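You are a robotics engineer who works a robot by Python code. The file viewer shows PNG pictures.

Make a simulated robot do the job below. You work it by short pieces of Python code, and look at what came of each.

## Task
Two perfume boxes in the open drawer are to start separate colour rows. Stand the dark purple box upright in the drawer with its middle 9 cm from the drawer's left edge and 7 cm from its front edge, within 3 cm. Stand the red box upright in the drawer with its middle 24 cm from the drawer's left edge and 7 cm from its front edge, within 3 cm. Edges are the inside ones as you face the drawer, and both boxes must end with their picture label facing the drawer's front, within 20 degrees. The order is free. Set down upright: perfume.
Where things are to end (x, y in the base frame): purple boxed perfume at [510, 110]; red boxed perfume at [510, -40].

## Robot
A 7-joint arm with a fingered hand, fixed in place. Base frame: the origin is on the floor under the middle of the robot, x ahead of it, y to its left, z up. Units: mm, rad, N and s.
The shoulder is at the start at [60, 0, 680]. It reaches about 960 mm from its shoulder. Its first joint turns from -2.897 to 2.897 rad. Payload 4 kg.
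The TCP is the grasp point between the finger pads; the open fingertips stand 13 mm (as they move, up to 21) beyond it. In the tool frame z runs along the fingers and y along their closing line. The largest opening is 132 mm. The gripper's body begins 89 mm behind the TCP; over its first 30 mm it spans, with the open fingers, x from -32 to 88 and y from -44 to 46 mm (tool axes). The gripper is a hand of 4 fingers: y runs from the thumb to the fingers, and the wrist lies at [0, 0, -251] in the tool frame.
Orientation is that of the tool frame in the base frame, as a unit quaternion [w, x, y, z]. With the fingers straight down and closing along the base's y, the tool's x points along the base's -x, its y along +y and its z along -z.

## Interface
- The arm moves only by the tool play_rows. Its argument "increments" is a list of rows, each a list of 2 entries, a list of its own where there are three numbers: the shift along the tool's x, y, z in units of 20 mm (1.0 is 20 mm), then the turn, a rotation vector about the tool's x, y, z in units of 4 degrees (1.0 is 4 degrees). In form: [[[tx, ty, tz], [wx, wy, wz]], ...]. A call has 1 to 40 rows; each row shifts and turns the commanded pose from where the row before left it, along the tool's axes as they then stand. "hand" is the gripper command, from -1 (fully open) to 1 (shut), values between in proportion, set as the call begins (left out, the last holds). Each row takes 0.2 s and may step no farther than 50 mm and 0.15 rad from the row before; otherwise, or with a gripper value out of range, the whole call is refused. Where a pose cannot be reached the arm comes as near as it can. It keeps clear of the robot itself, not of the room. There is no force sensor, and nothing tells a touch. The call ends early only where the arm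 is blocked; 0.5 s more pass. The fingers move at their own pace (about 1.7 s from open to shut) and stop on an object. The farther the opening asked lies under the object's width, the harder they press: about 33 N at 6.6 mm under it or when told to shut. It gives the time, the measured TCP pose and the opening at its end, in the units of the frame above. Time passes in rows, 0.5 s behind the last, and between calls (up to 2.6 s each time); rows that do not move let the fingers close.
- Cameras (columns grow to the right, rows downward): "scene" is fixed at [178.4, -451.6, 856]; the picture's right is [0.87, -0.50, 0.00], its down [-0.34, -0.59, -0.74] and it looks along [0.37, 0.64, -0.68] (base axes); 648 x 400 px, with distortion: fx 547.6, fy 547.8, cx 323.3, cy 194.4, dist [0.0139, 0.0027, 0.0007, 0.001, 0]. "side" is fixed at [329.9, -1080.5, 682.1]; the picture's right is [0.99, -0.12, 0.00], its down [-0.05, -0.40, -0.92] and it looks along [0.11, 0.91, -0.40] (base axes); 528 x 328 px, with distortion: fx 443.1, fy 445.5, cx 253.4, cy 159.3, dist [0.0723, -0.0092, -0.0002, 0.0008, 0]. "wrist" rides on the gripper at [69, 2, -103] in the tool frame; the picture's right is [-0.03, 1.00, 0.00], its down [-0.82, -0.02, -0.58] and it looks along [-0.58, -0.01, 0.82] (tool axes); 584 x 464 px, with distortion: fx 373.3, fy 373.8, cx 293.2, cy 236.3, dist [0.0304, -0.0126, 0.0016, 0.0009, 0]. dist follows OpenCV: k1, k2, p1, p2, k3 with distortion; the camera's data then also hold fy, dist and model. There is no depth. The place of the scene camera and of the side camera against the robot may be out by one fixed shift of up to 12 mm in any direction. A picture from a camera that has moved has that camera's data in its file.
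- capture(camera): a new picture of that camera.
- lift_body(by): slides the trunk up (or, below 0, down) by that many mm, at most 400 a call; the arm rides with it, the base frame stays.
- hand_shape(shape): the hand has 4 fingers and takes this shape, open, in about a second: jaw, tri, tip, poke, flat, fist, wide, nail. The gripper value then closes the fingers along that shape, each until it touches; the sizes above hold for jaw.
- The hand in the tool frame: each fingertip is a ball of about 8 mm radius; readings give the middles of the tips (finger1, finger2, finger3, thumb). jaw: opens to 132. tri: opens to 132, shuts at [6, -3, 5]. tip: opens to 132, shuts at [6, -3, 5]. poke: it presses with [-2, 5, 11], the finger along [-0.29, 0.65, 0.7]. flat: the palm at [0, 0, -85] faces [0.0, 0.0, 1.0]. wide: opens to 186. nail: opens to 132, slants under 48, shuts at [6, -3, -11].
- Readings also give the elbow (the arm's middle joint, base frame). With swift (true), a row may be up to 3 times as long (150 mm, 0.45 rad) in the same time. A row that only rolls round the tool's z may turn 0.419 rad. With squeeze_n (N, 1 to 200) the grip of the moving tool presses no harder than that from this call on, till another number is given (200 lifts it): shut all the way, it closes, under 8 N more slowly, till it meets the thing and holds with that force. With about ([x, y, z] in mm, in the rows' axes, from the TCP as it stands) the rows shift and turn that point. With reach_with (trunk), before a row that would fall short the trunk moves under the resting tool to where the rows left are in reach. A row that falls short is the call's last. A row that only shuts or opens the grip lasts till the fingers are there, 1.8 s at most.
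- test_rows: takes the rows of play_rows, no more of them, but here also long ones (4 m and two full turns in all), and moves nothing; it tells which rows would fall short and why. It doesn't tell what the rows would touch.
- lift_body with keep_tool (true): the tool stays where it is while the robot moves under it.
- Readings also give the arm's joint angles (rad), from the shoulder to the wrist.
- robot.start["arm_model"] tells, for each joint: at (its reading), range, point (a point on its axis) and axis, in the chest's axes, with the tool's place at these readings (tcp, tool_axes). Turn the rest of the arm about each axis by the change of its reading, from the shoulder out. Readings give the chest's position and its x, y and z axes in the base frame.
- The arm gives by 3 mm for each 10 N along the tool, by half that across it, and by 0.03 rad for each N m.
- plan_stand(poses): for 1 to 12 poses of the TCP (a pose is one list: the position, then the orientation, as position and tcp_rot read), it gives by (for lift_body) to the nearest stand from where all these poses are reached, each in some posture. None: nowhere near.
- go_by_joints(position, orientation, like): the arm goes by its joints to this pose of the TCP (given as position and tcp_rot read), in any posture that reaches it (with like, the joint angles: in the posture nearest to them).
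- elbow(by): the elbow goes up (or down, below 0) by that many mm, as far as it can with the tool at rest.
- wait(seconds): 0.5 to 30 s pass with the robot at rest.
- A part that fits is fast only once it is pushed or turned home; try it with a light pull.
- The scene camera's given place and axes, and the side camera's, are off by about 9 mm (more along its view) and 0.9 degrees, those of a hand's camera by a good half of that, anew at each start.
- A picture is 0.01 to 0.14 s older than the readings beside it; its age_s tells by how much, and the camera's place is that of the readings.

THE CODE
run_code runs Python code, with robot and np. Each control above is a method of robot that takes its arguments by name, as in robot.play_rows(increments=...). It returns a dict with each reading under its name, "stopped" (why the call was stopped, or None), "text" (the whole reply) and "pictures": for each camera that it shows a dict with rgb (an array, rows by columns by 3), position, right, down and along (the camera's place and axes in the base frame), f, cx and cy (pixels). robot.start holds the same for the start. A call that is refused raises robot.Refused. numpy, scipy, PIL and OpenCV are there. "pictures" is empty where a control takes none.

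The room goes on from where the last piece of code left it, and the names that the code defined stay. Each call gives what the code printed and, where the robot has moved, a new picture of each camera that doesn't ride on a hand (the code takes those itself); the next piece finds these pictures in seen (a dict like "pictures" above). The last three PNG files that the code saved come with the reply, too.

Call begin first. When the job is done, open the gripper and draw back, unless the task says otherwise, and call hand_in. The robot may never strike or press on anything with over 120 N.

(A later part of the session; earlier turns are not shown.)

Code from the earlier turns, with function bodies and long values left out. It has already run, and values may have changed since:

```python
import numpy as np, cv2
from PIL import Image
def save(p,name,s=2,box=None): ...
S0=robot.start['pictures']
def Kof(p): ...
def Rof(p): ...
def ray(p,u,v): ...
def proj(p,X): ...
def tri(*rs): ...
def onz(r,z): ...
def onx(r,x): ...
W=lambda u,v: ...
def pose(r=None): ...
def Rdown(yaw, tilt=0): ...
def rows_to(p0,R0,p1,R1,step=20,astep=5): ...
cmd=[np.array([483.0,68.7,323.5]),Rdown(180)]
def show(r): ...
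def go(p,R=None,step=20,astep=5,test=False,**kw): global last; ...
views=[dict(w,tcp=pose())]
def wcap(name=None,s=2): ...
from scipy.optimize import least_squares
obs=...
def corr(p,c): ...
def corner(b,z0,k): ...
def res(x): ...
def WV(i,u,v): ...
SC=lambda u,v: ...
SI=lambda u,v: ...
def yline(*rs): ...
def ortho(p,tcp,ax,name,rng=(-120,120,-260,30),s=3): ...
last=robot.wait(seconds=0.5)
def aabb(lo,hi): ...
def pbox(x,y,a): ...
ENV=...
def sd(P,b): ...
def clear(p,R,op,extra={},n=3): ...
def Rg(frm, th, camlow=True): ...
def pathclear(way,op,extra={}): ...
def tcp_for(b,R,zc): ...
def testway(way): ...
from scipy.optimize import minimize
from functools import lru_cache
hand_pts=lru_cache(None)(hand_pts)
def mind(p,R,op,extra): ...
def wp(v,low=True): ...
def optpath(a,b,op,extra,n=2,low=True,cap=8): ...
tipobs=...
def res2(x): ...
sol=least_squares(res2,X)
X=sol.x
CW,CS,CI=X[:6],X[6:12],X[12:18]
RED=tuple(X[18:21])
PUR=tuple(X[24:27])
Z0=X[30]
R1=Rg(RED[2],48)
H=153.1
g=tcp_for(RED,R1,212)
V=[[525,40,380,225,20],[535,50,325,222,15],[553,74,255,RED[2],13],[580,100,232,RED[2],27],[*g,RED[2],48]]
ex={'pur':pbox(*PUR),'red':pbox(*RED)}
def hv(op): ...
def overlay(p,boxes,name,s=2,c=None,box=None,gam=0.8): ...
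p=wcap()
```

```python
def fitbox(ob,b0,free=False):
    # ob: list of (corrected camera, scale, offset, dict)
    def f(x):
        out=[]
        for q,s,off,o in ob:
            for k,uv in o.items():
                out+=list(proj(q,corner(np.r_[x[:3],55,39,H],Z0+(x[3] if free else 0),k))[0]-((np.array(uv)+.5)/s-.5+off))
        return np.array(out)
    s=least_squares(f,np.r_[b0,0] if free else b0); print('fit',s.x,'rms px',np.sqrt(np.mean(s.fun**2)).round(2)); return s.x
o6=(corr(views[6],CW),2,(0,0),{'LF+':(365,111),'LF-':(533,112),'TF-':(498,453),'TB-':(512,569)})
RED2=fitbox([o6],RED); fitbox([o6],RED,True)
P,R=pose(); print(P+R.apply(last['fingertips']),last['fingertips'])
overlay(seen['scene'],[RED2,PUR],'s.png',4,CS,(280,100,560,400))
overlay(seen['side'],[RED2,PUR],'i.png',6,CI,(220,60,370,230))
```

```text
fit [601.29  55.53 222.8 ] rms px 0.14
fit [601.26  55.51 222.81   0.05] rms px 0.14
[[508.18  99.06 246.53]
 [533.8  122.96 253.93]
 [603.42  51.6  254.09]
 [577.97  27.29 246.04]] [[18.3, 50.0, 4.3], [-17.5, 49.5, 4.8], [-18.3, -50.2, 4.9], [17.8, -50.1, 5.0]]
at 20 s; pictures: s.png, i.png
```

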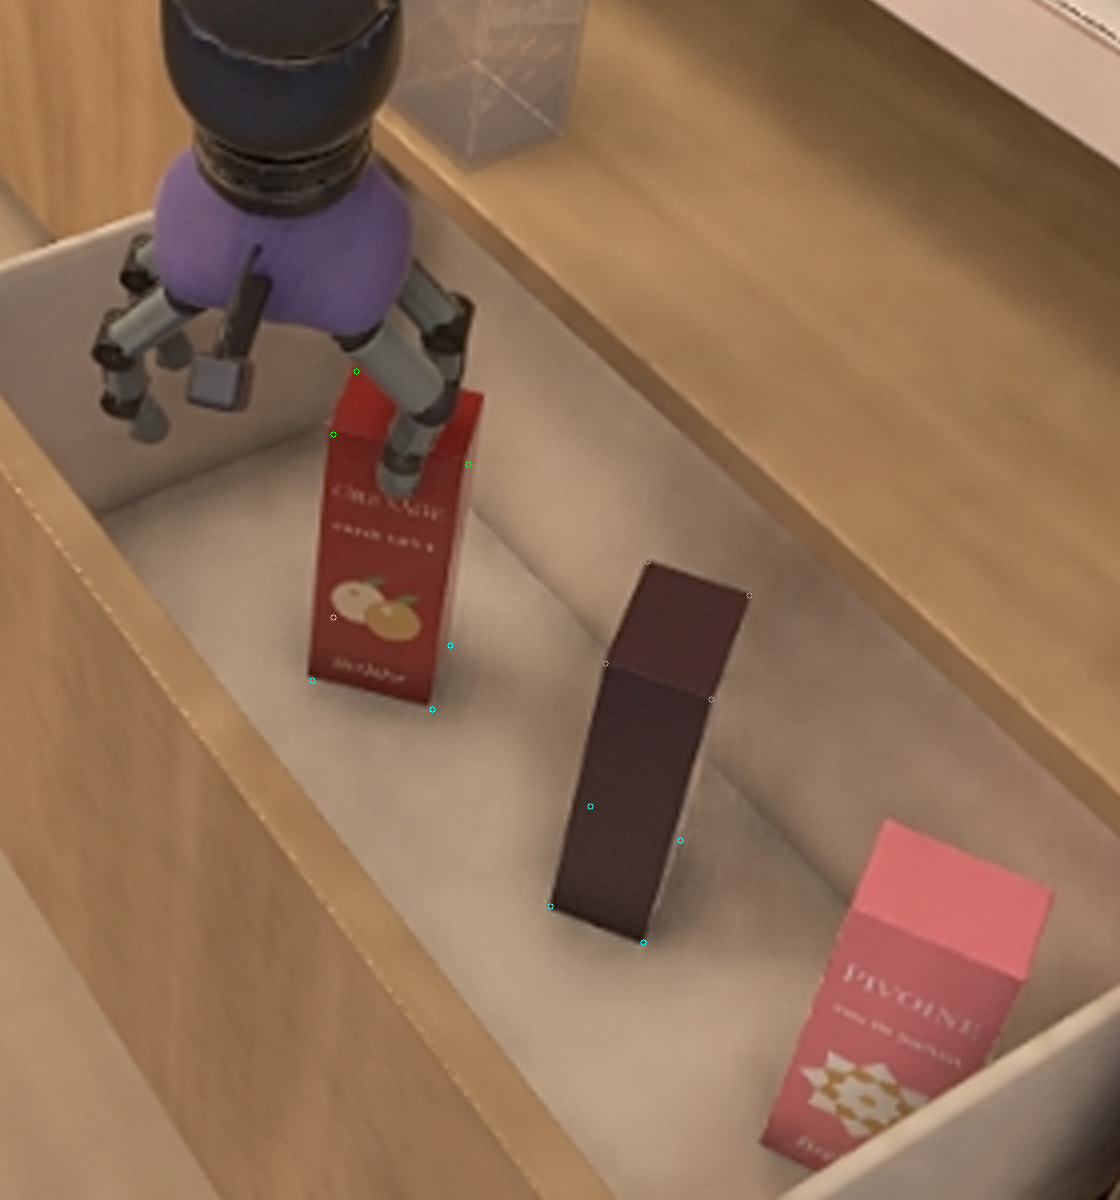

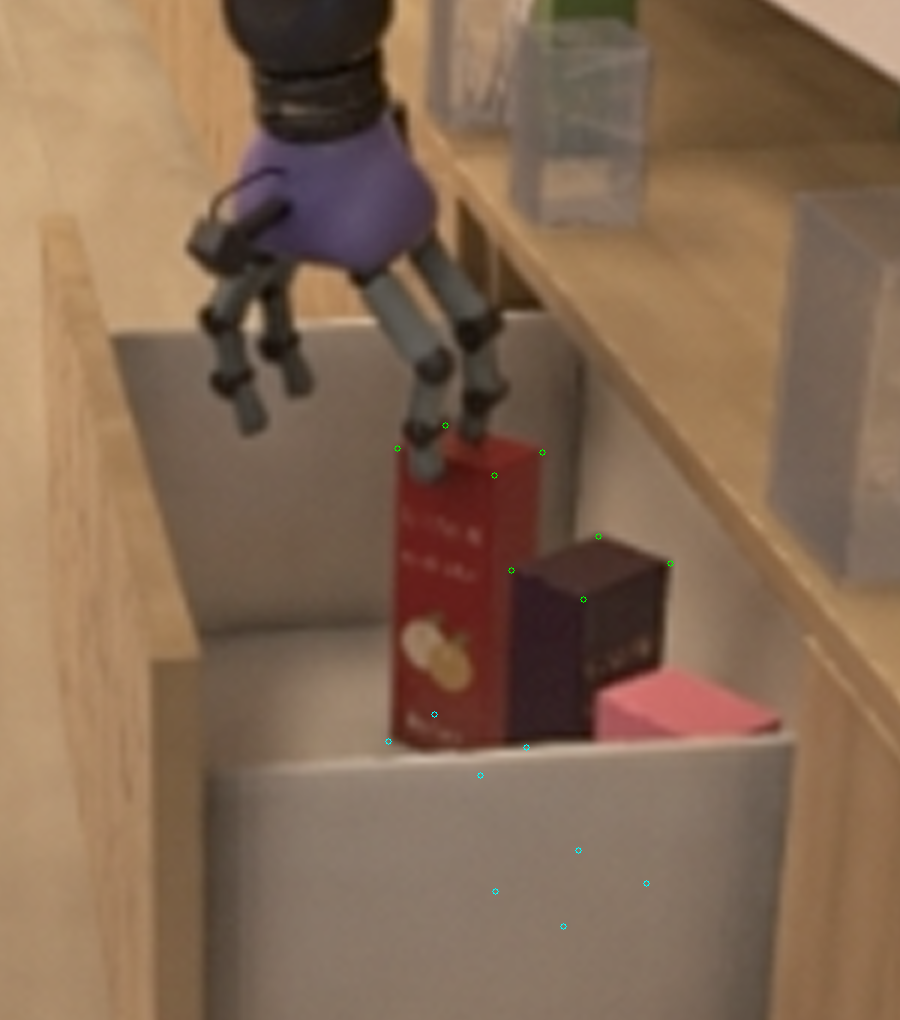

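```python
go(cmd[0]+[-4,0,25],step=12)
go([535,80,330],Rg(200,15))
p=wcap(); overlay(p,[RED2,PUR],'w.png'); print(len(views)-1)
ENV['counter']=aabb([625,-600,319],[1000,600,339])
for th in(30,35,38,42):
    R=Rg(RED2[2]-90,th); g=tcp_for(RED2,R,216); R3=Rg(90,th); pl=tcp_for((512,-34),R3,216)
    print(th,clear(g,R,64,{'pur':pbox(*PUR)}),clear(pl,R3,52,{'pur':pbox(*PUR)}))
```

```text
t 20.8 pos [549.5  73.7 279.6] yaw 223.8 z [ 0.16  0.15 -0.97] grip 82.0 stopped None q [0.12, 1.052, 0.248, 1.873, -0.71, 0.089, -1.646] elbow [400.2, -31.0, 832.6]
t 22.2 pos [535.2  78.9 330.2] yaw 200.0 z [ 0.24  0.09 -0.97] grip 82.0 stopped None q [-0.086, 0.88, 0.061, 2.037, -0.45, -0.028, -1.347] elbow [369.0, 27.4, 886.9]
7
30 [(14, 'counter', 'palm'), (21, 'clear', 'palm'), (29, 'left', 'cam')] [(6, 'frontin', 'finger'), (16, 'front', 'finger'), (43, 'pur', 'finger')]
35 [(19, 'left', 'cam'), (21, 'counter', 'palm'), (28, 'clear', 'palm')] [(6, 'frontin', 'finger'), (16, 'front', 'finger'), (45, 'pur', 'finger')]
38 [(15, 'left', 'cam'), (24, 'counter', 'finger'), (33, 'clear', 'palm')] [(6, 'frontin', 'finger'), (16, 'front', 'finger'), (46, 'pur', 'finger')]
42 [(12, 'left', 'cam'), (29, 'counter', 'finger'), (37, 'back', 'finger')] [(6, 'frontin', 'finger'), (16, 'front', 'finger'), (47, 'pur', 'finger')]
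at 22 s; pictures: scene, side, w.png
```

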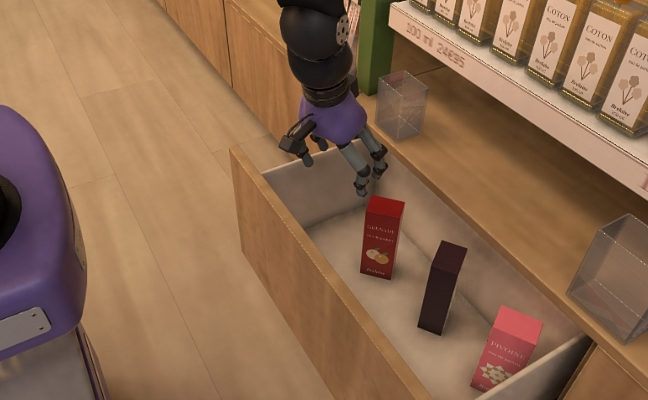

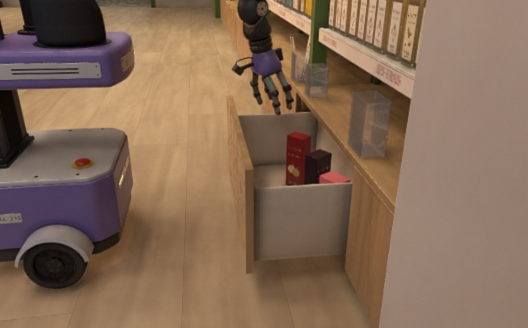

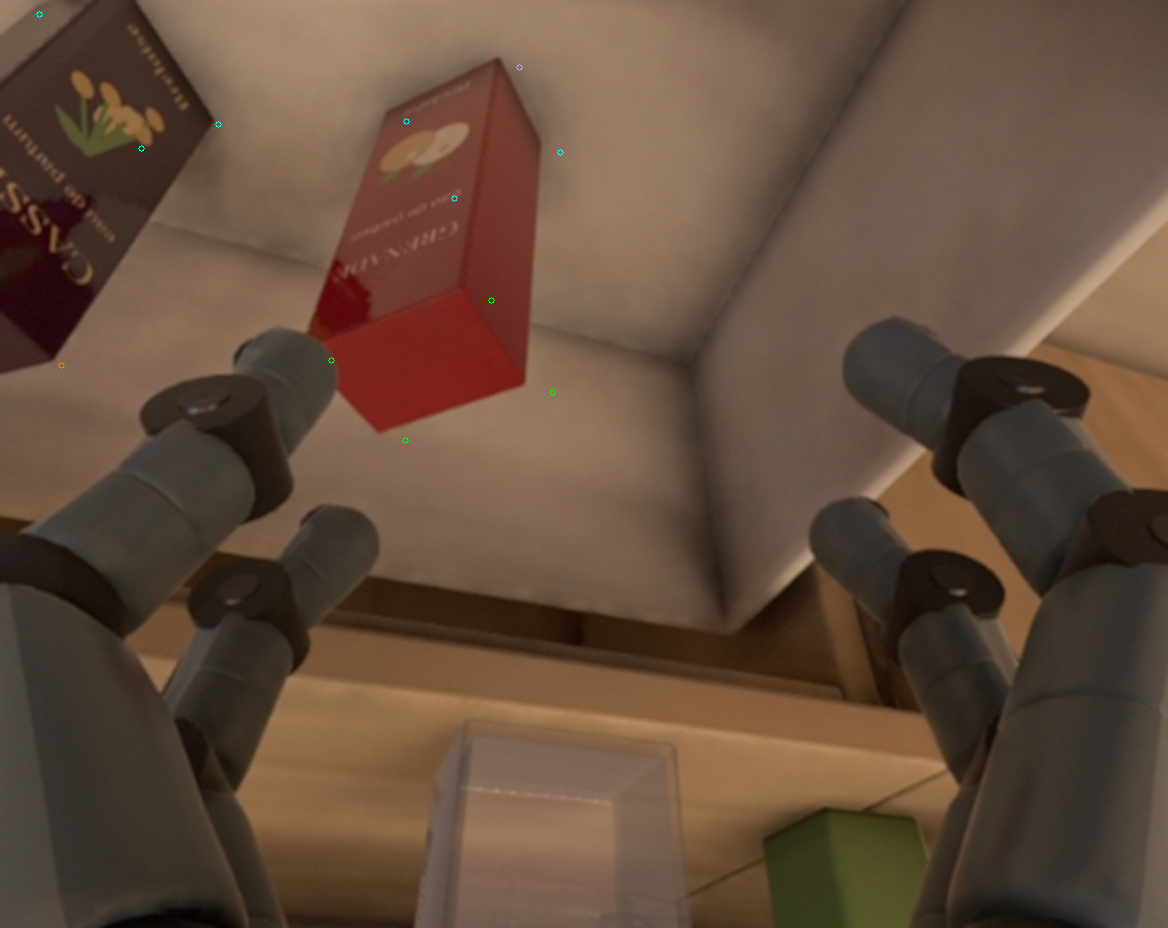

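```python
o7=(corr(views[7],CW),2,(0,0),{'LF+':(386,111),'LF-':(498,57),'LB-':(541,143),'TF-':(461,288),'TB-':(525,383),'TB+':(379,433)})
RED3=fitbox([o7],RED2)
last=robot.wait(seconds=2); show(last)
p=wcap(); overlay(p,[RED3,PUR],'w.png'); print(len(views)-1)
overlay(robot.capture(camera='scene')['pictures']['scene'],[RED3,PUR],'s.png',4,CS,(280,100,560,400))
```

```text
fit [600.23  46.65 222.82] rms px 0.29
t 24.2 pos [535.5  78.8 330. ] yaw 200.1 z [ 0.24  0.09 -0.97] grip 82.0 stopped None q [-0.086, 0.88, 0.061, 2.035, -0.452, -0.026, -1.349] elbow [369.0, 27.4, 886.9]
8
at 24 s; pictures: scene, side, w.png, s.png
```

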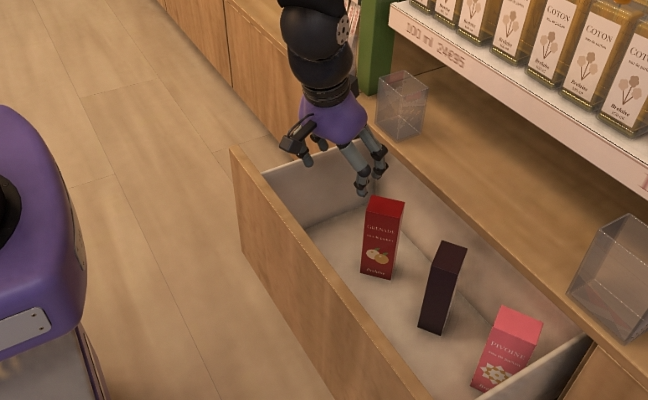

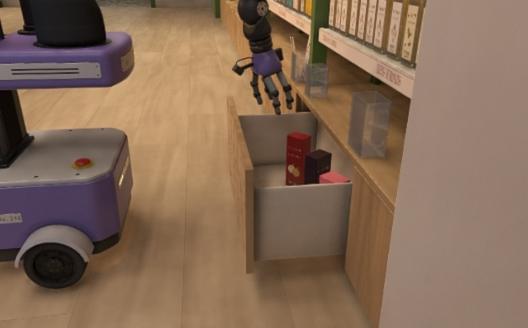

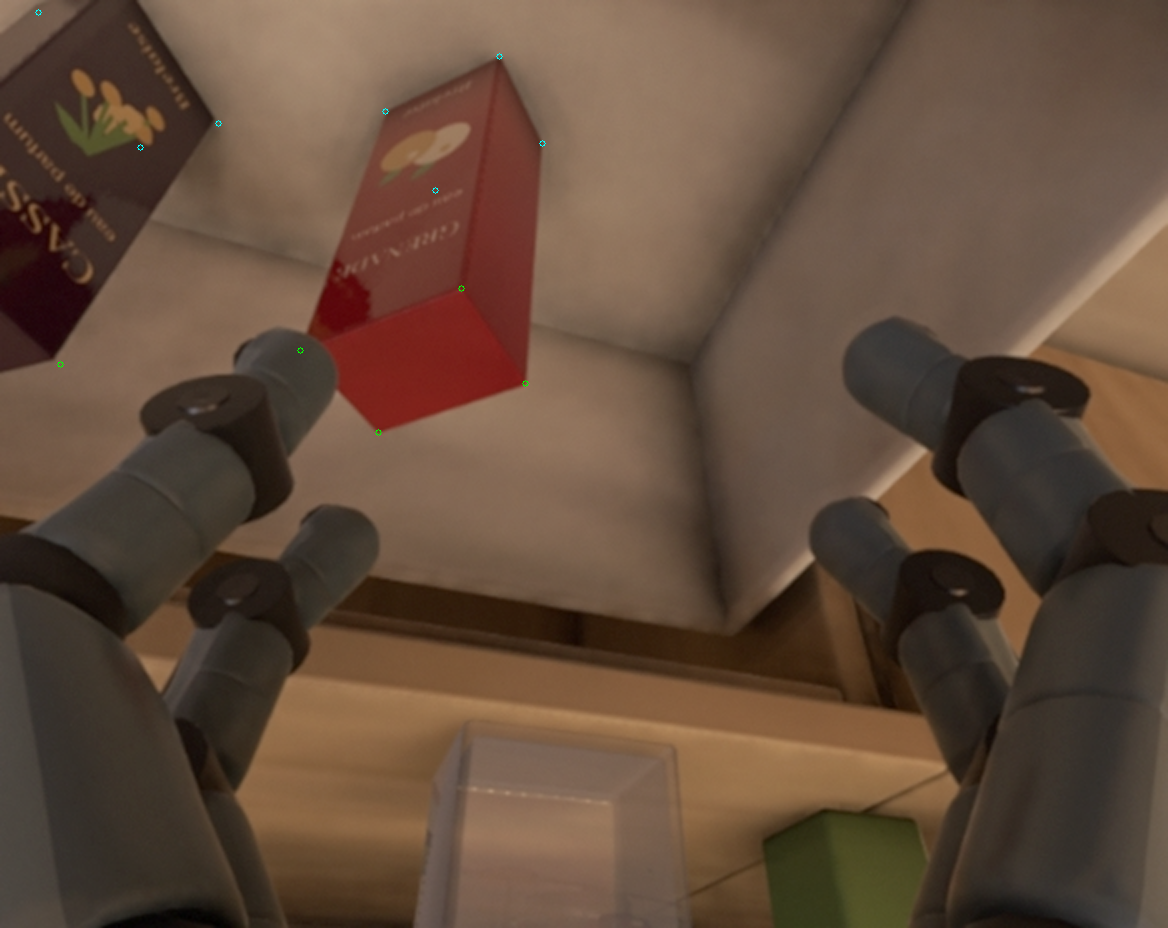

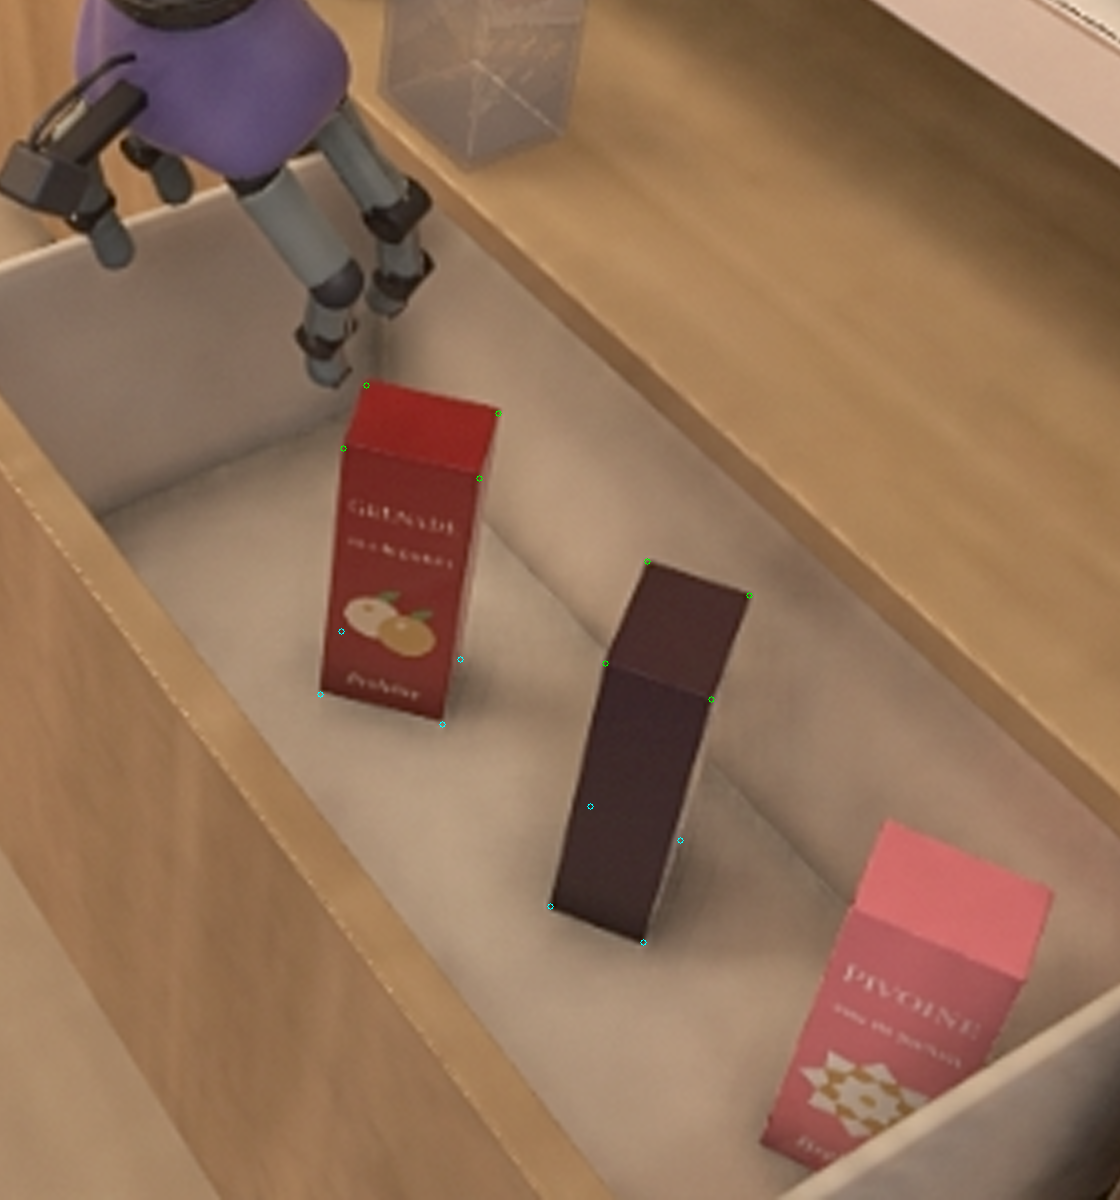

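```python
RED=(600.5,47.5,222.8)
TH=35; R1=Rg(RED[2]-90,TH); g=tcp_for(RED,R1,218)
ex={'pur':pbox(*PUR),'red':pbox(*RED)}
fr=RED[2]-90
V=[[535,70,335,fr,20],[555,85,280,fr,24],[578,72,248,fr,30],[*g,fr,TH]]
pathclear([tuple(cmd)]+[wp(v) for v in V],68,ex)
R3=Rg(90,TH); pl=tcp_for((513,-34),R3,218)
V2=[[*g,fr,TH],[*(g+[0,0,14]),fr,TH],[545,15,g[2]+14,100,TH],[*(pl+[0,0,14]),90,TH],[*pl,90,TH]]
pathclear([wp(v) for v in V2],40,{'pur':pbox(*PUR)})
testway([tuple(cmd)]+[wp(v) for v in V+V2[1:]])
```

```text
[535.  70. 335.] [(33, 'counter', 'finger', 1.0), (34, 'clear', 'finger', 1.0), (44, 'front', 'finger', 1.0), (68, 'frontin', 'finger', 1.0)]
[555.  85. 280.] [(16, 'counter', 'finger', 0.93), (22, 'clear', 'finger', 0.93), (35, 'red', 'finger', 1.0), (42, 'front', 'finger', 0.64)]
[578.  72. 248.] [(9, 'counter', 'finger', 0.5), (16, 'red', 'finger', 0.93), (21, 'clear', 'finger', 0.07), (35, 'front', 'cam', 0.64)]
[598.  50. 223.] [(11, 'counter', 'finger', 0.0), (14, 'red', 'finger', 0.29), (27, 'left', 'cam', 0.71), (28, 'clear', 'finger', 0.0)]
[598.  50. 237.] [(11, 'counter', 'finger', 1.0), (24, 'clear', 'palm', 0.79), (27, 'left', 'cam', 0.0), (43, 'back', 'finger', 0.0)]
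[545.  15. 237.] [(11, 'counter', 'finger', 0.0), (24, 'clear', 'palm', 0.0), (31, 'left', 'cam', 0.29), (35, 'frontin', 'finger', 1.0)]
[513. -31. 237.] [(10, 'frontin', 'finger', 1.0), (20, 'front', 'finger', 1.0), (36, 'counter', 'finger', 0.0), (37, 'left', 'cam', 0.0)]
[513. -31. 223.] [(10, 'frontin', 'finger', 0.0), (20, 'front', 'finger', 0.0), (47, 'pur', 'finger', 0.36), (60, 'counter', 'finger', 0.0)]
every row is in reach
fingertips at the last pose, as now bent (base frame): [[564.0, -20.0, 209.0], [564.0, -49.0, 230.0], [464.0, -49.0, 230.0], [464.0, -20.0, 209.0]]
at 24 s; pictures: scene, side
```

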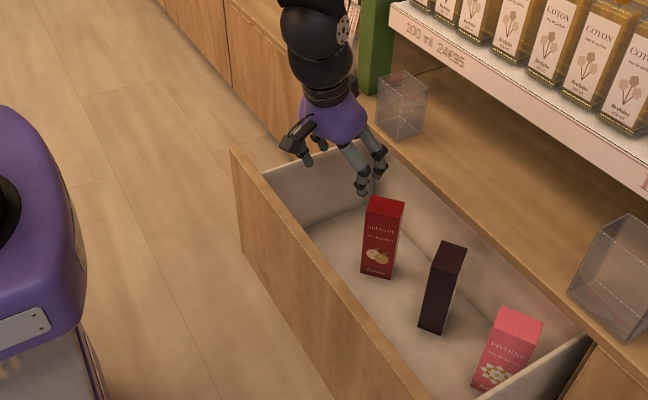

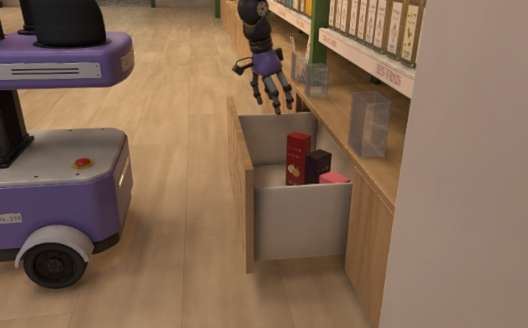

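```python
TH=36; R1=Rg(fr,TH); g=tcp_for(RED,R1,215)
V=[[530,70,335,fr,20],[543,86,275,fr,22],[564,87,236,fr,26],[*g,fr,TH]]
pathclear([tuple(cmd)]+[wp(v) for v in V],68,ex)
go(*wp(V[0]),hand=hv(70)); go(*wp(V[1]),step=15)
p=wcap(); overlay(p,[RED,PUR],'w.png'); print(len(views)-1)
```

```text
[530.  70. 335.] [(38, 'counter', 'finger', 1.0), (39, 'clear', 'finger', 1.0), (40, 'front', 'finger', 1.0), (64, 'frontin', 'finger', 1.0)]
[543.  86. 275.] [(28, 'counter', 'finger', 0.79), (31, 'red', 'finger', 1.0), (33, 'clear', 'finger', 0.86), (33, 'front', 'finger', 0.64)]
[564.  87. 236.] [(14, 'red', 'finger', 0.71), (23, 'counter', 'finger', 0.36), (25, 'front', 'cam', 0.64), (29, 'left', 'cam', 1.0)]
[598.  50. 219.] [(14, 'red', 'finger', 0.14), (22, 'left', 'cam', 0.5), (23, 'counter', 'finger', 0.71), (28, 'front', 'cam', 0.0)]
t 27.4 pos [530.1  70.6 334.6] yaw 132.6 z [ 0.23 -0.25 -0.94] grip 69.9 stopped None q [-0.675, 0.962, -0.452, 1.988, 0.298, 0.133, -0.613] elbow [321.4, 186.6, 864.3]
t 28.9 pos [543.8  86.3 276.2] yaw 132.9 z [ 0.26 -0.28 -0.93] grip 69.9 stopped None q [-0.719, 1.145, -0.45, 1.868, 0.335, 0.089, -0.543] elbow [333.0, 217.5, 803.5]
9
at 29 s; pictures: scene, side, w.png
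```

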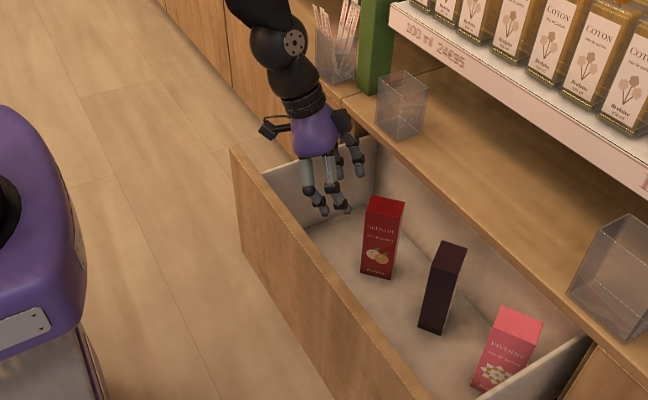

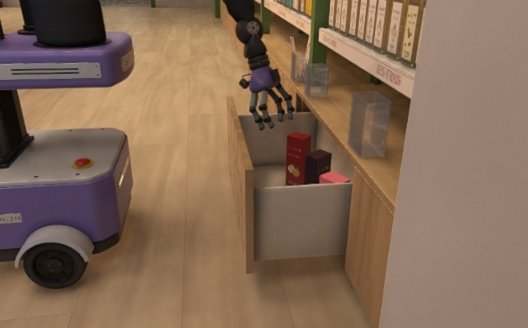

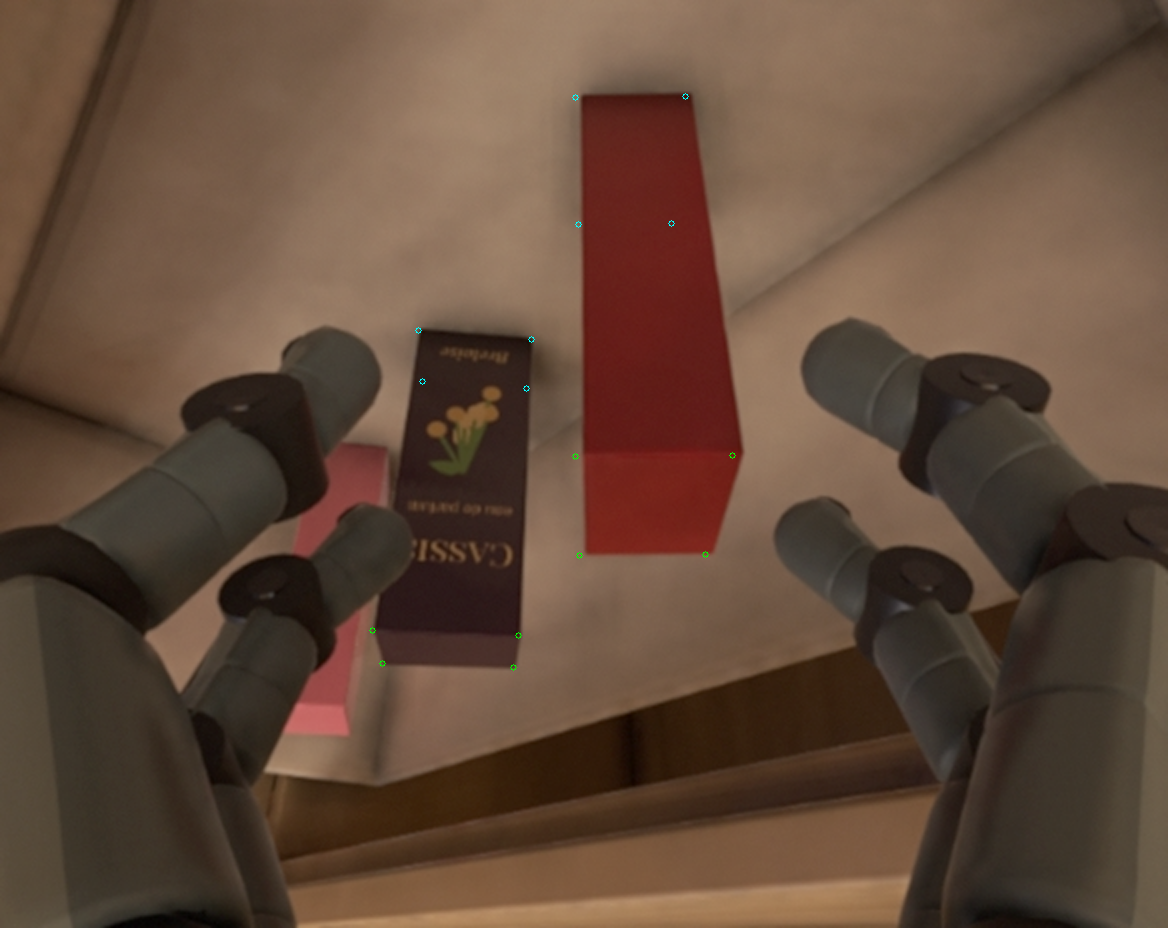

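```python
o9=(corr(views[9],CW),2,(0,0),{'LF-':(581,95),'LB-':(693,94),'TF-':(584,452),'TB-':(743,451),'TB+':(713,553),'TF+':(586,553)})
RED=tuple(fitbox([o9],RED)); fr=RED[2]-90; R1=Rg(fr,TH); g=tcp_for(RED,R1,215)
u=np.array([np.cos(np.radians(fr)),np.sin(np.radians(fr)),0])
pre=np.array([RED[0],RED[1],236])+54*u
print(pre,g)
pathclear([tuple(cmd),(pre,Rg(fr,26)),(g,R1)],70,{'red':pbox(*RED)})
go(pre,Rg(fr,26),step=12)
p=wcap(); overlay(p,[RED,PUR],'w.png'); print(len(views)-1)
```

```text
fit [601.49  49.92 222.66] rms px 0.44
[564.89  89.63 236.  ] [599.29  52.3  219.45]
[565.  90. 236.] [(14, 'red', 'finger', 0.71), (22, 'counter', 'finger', 0.43), (26, 'front', 'cam', 0.57), (28, 'left', 'cam', 1.0)]
[599.  52. 219.] [(15, 'red', 'finger', 0.21), (19, 'left', 'cam', 0.64), (22, 'counter', 'finger', 0.79), (29, 'front', 'cam', 0.0)]
t 30.1 pos [565.4  88.8 235.2] yaw 132.7 z [ 0.3  -0.32 -0.9 ] grip 69.9 stopped None q [-0.777, 1.304, -0.508, 1.733, 0.374, 0.093, -0.471] elbow [330.5, 243.4, 745.9]
10
at 30 s; pictures: scene, side, w.png
```

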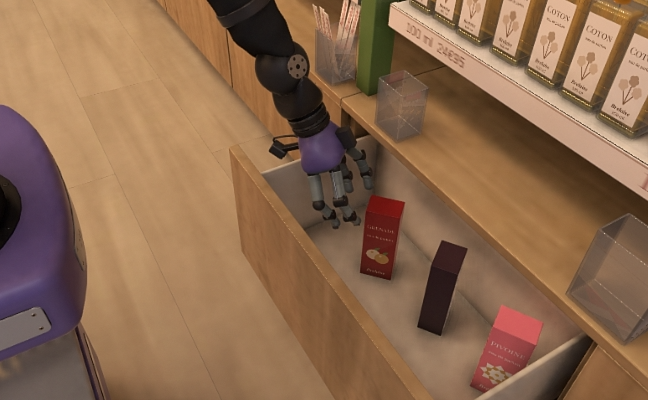

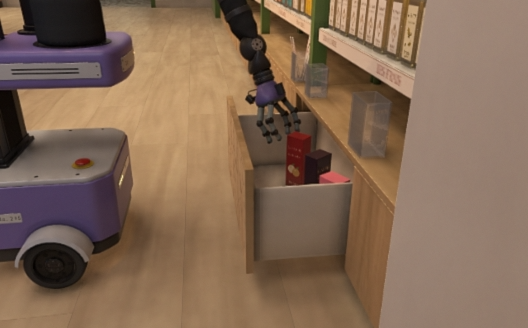

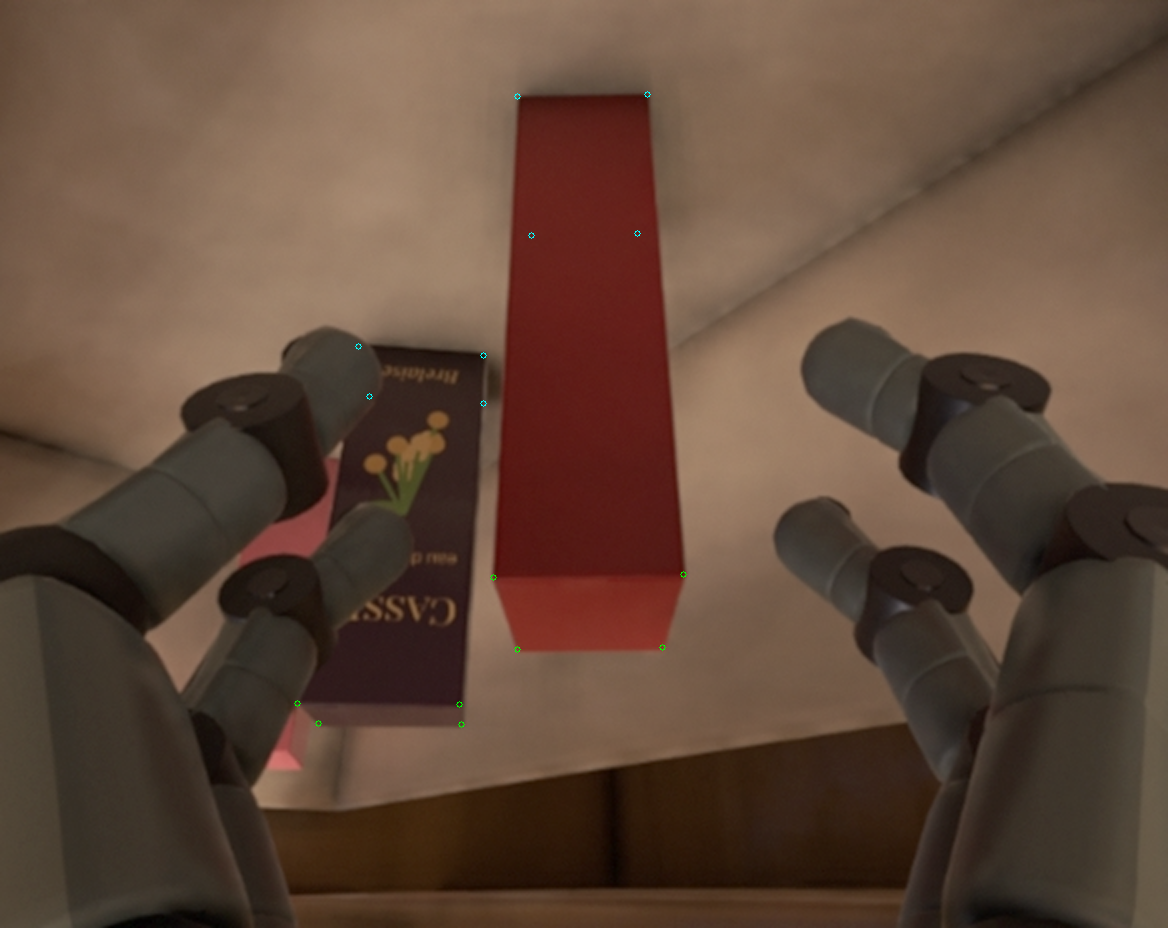

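```python
go(g,R1,step=8,astep=2)
p=wcap(); overlay(p,[RED,PUR],'w.png'); print(len(views)-1)
def cams(boxes,sb=(280,80,560,380),ib=(215,50,375,220)):
    overlay(robot.capture(camera='scene')['pictures']['scene'],boxes,'s.png',4,CS,sb)
    overlay(robot.capture(camera='side')['pictures']['side'],boxes,'i.png',6,CI,ib)
cams([RED])
```

```text
t 31.9 pos [600.9  51.8 220.5] yaw 132.7 z [ 0.4  -0.43 -0.81] grip 69.9 stopped None q [-0.855, 1.482, -0.661, 1.635, 0.417, 0.079, -0.386] elbow [320.3, 263.0, 684.1]
11
at 32 s; pictures: scene, side, w.png, s.png, i.png
```

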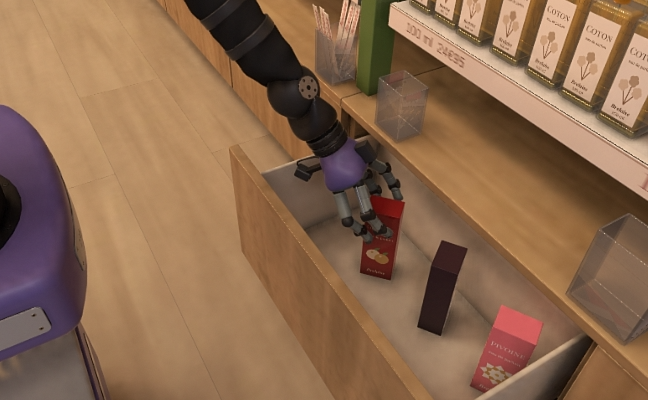

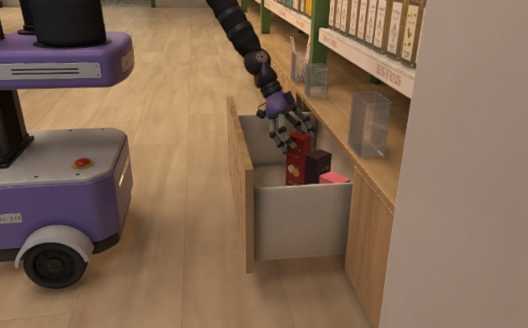

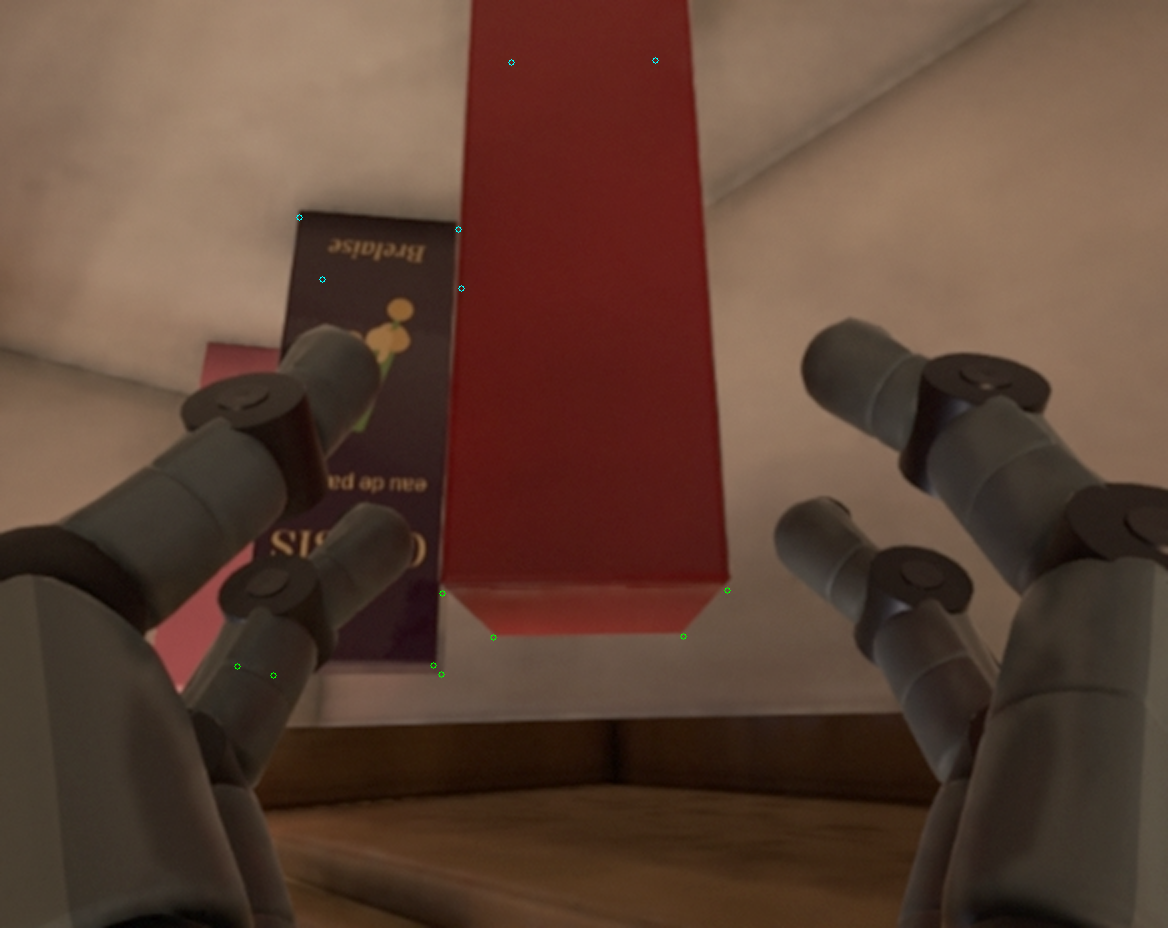

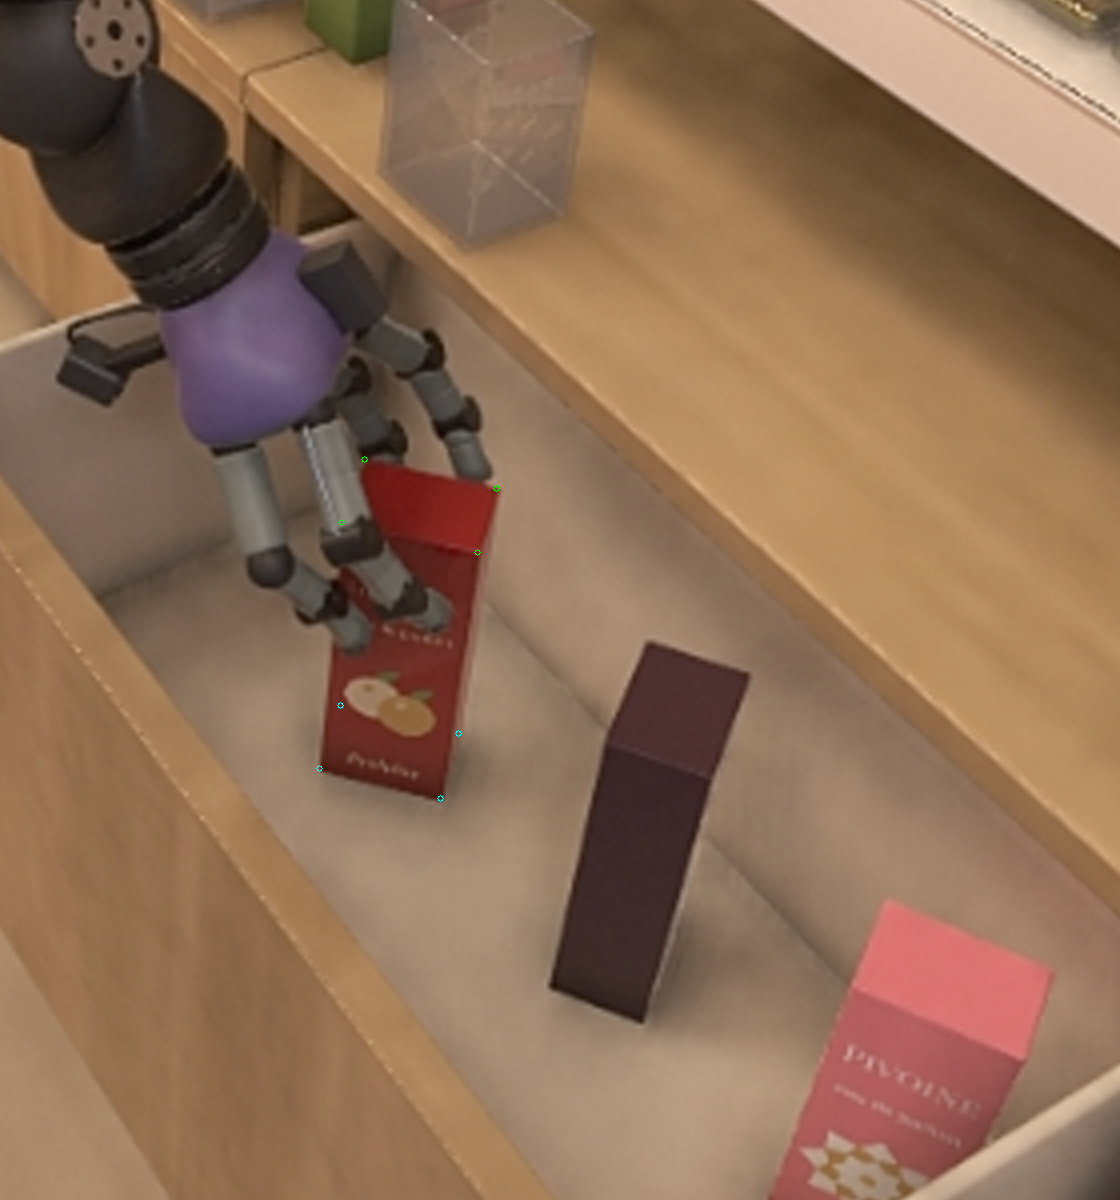

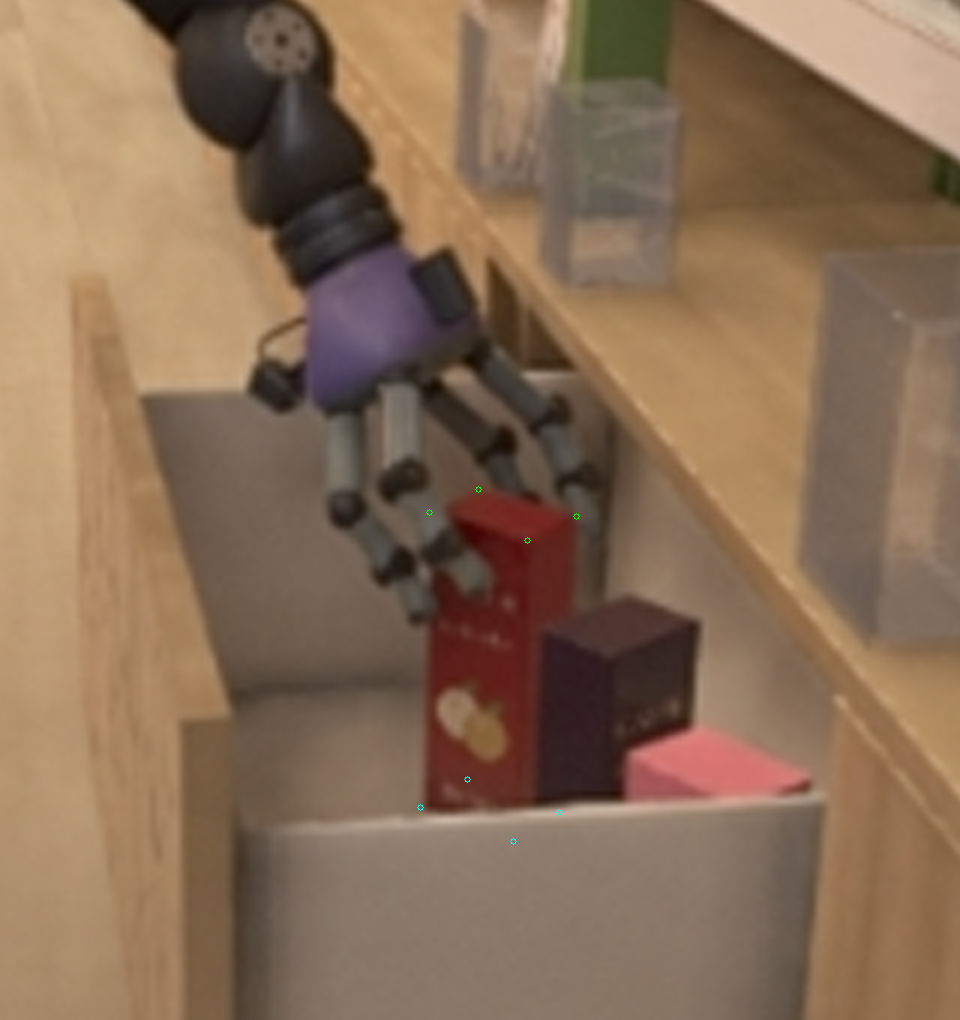

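```python
Zr=[[0,0,0],[0,0,0]]
def grip(h,n=1,**kw):
    global last
    last=robot.play_rows(increments=[Zr]*n,hand=h,**kw); show(last); print(last['fingertips'])
grip(hv(48),2)
grip(1.0,1,squeeze_n=18)
last=robot.wait(seconds=0.5); show(last); print(last['fingertips'])
p=wcap(); overlay(p,[RED],'w.png'); print(len(views)-1)
cams([RED])
```

```text
t 32.9 pos [601.4  51.6 221.7] yaw 132.8 z [ 0.4  -0.43 -0.81] grip 48.4 stopped None q [-0.855, 1.48, -0.663, 1.637, 0.417, 0.079, -0.386] elbow [323.4, 265.0, 684.2]
[[17.6, 32.3, 4.9], [-18.3, 31.4, 4.0], [-17.6, -31.8, 6.0], [17.8, -32.3, 5.8]]
t 34.0 pos [601.3  51.5 221.6] yaw 132.8 z [ 0.4  -0.43 -0.81] grip 34.8 stopped None q [-0.855, 1.48, -0.663, 1.637, 0.417, 0.079, -0.384] elbow [323.4, 265.0, 684.2]
[[17.6, 25.5, 5.1], [-18.2, 24.0, 5.7], [-18.5, -26.4, 5.4], [18.3, -25.4, 5.0]]
t 34.5 pos [601.5  51.4 221.4] yaw 132.8 z [ 0.4  -0.43 -0.81] grip 34.9 stopped None q [-0.855, 1.482, -0.663, 1.635, 0.417, 0.08, -0.386] elbow [323.4, 265.0, 684.2]
[[17.6, 25.5, 5.1], [-18.2, 24.0, 5.7], [-18.3, -25.0, 5.6], [18.3, -25.4, 5.0]]
12
at 35 s; pictures: scene, side, w.png, s.png, i.png
```

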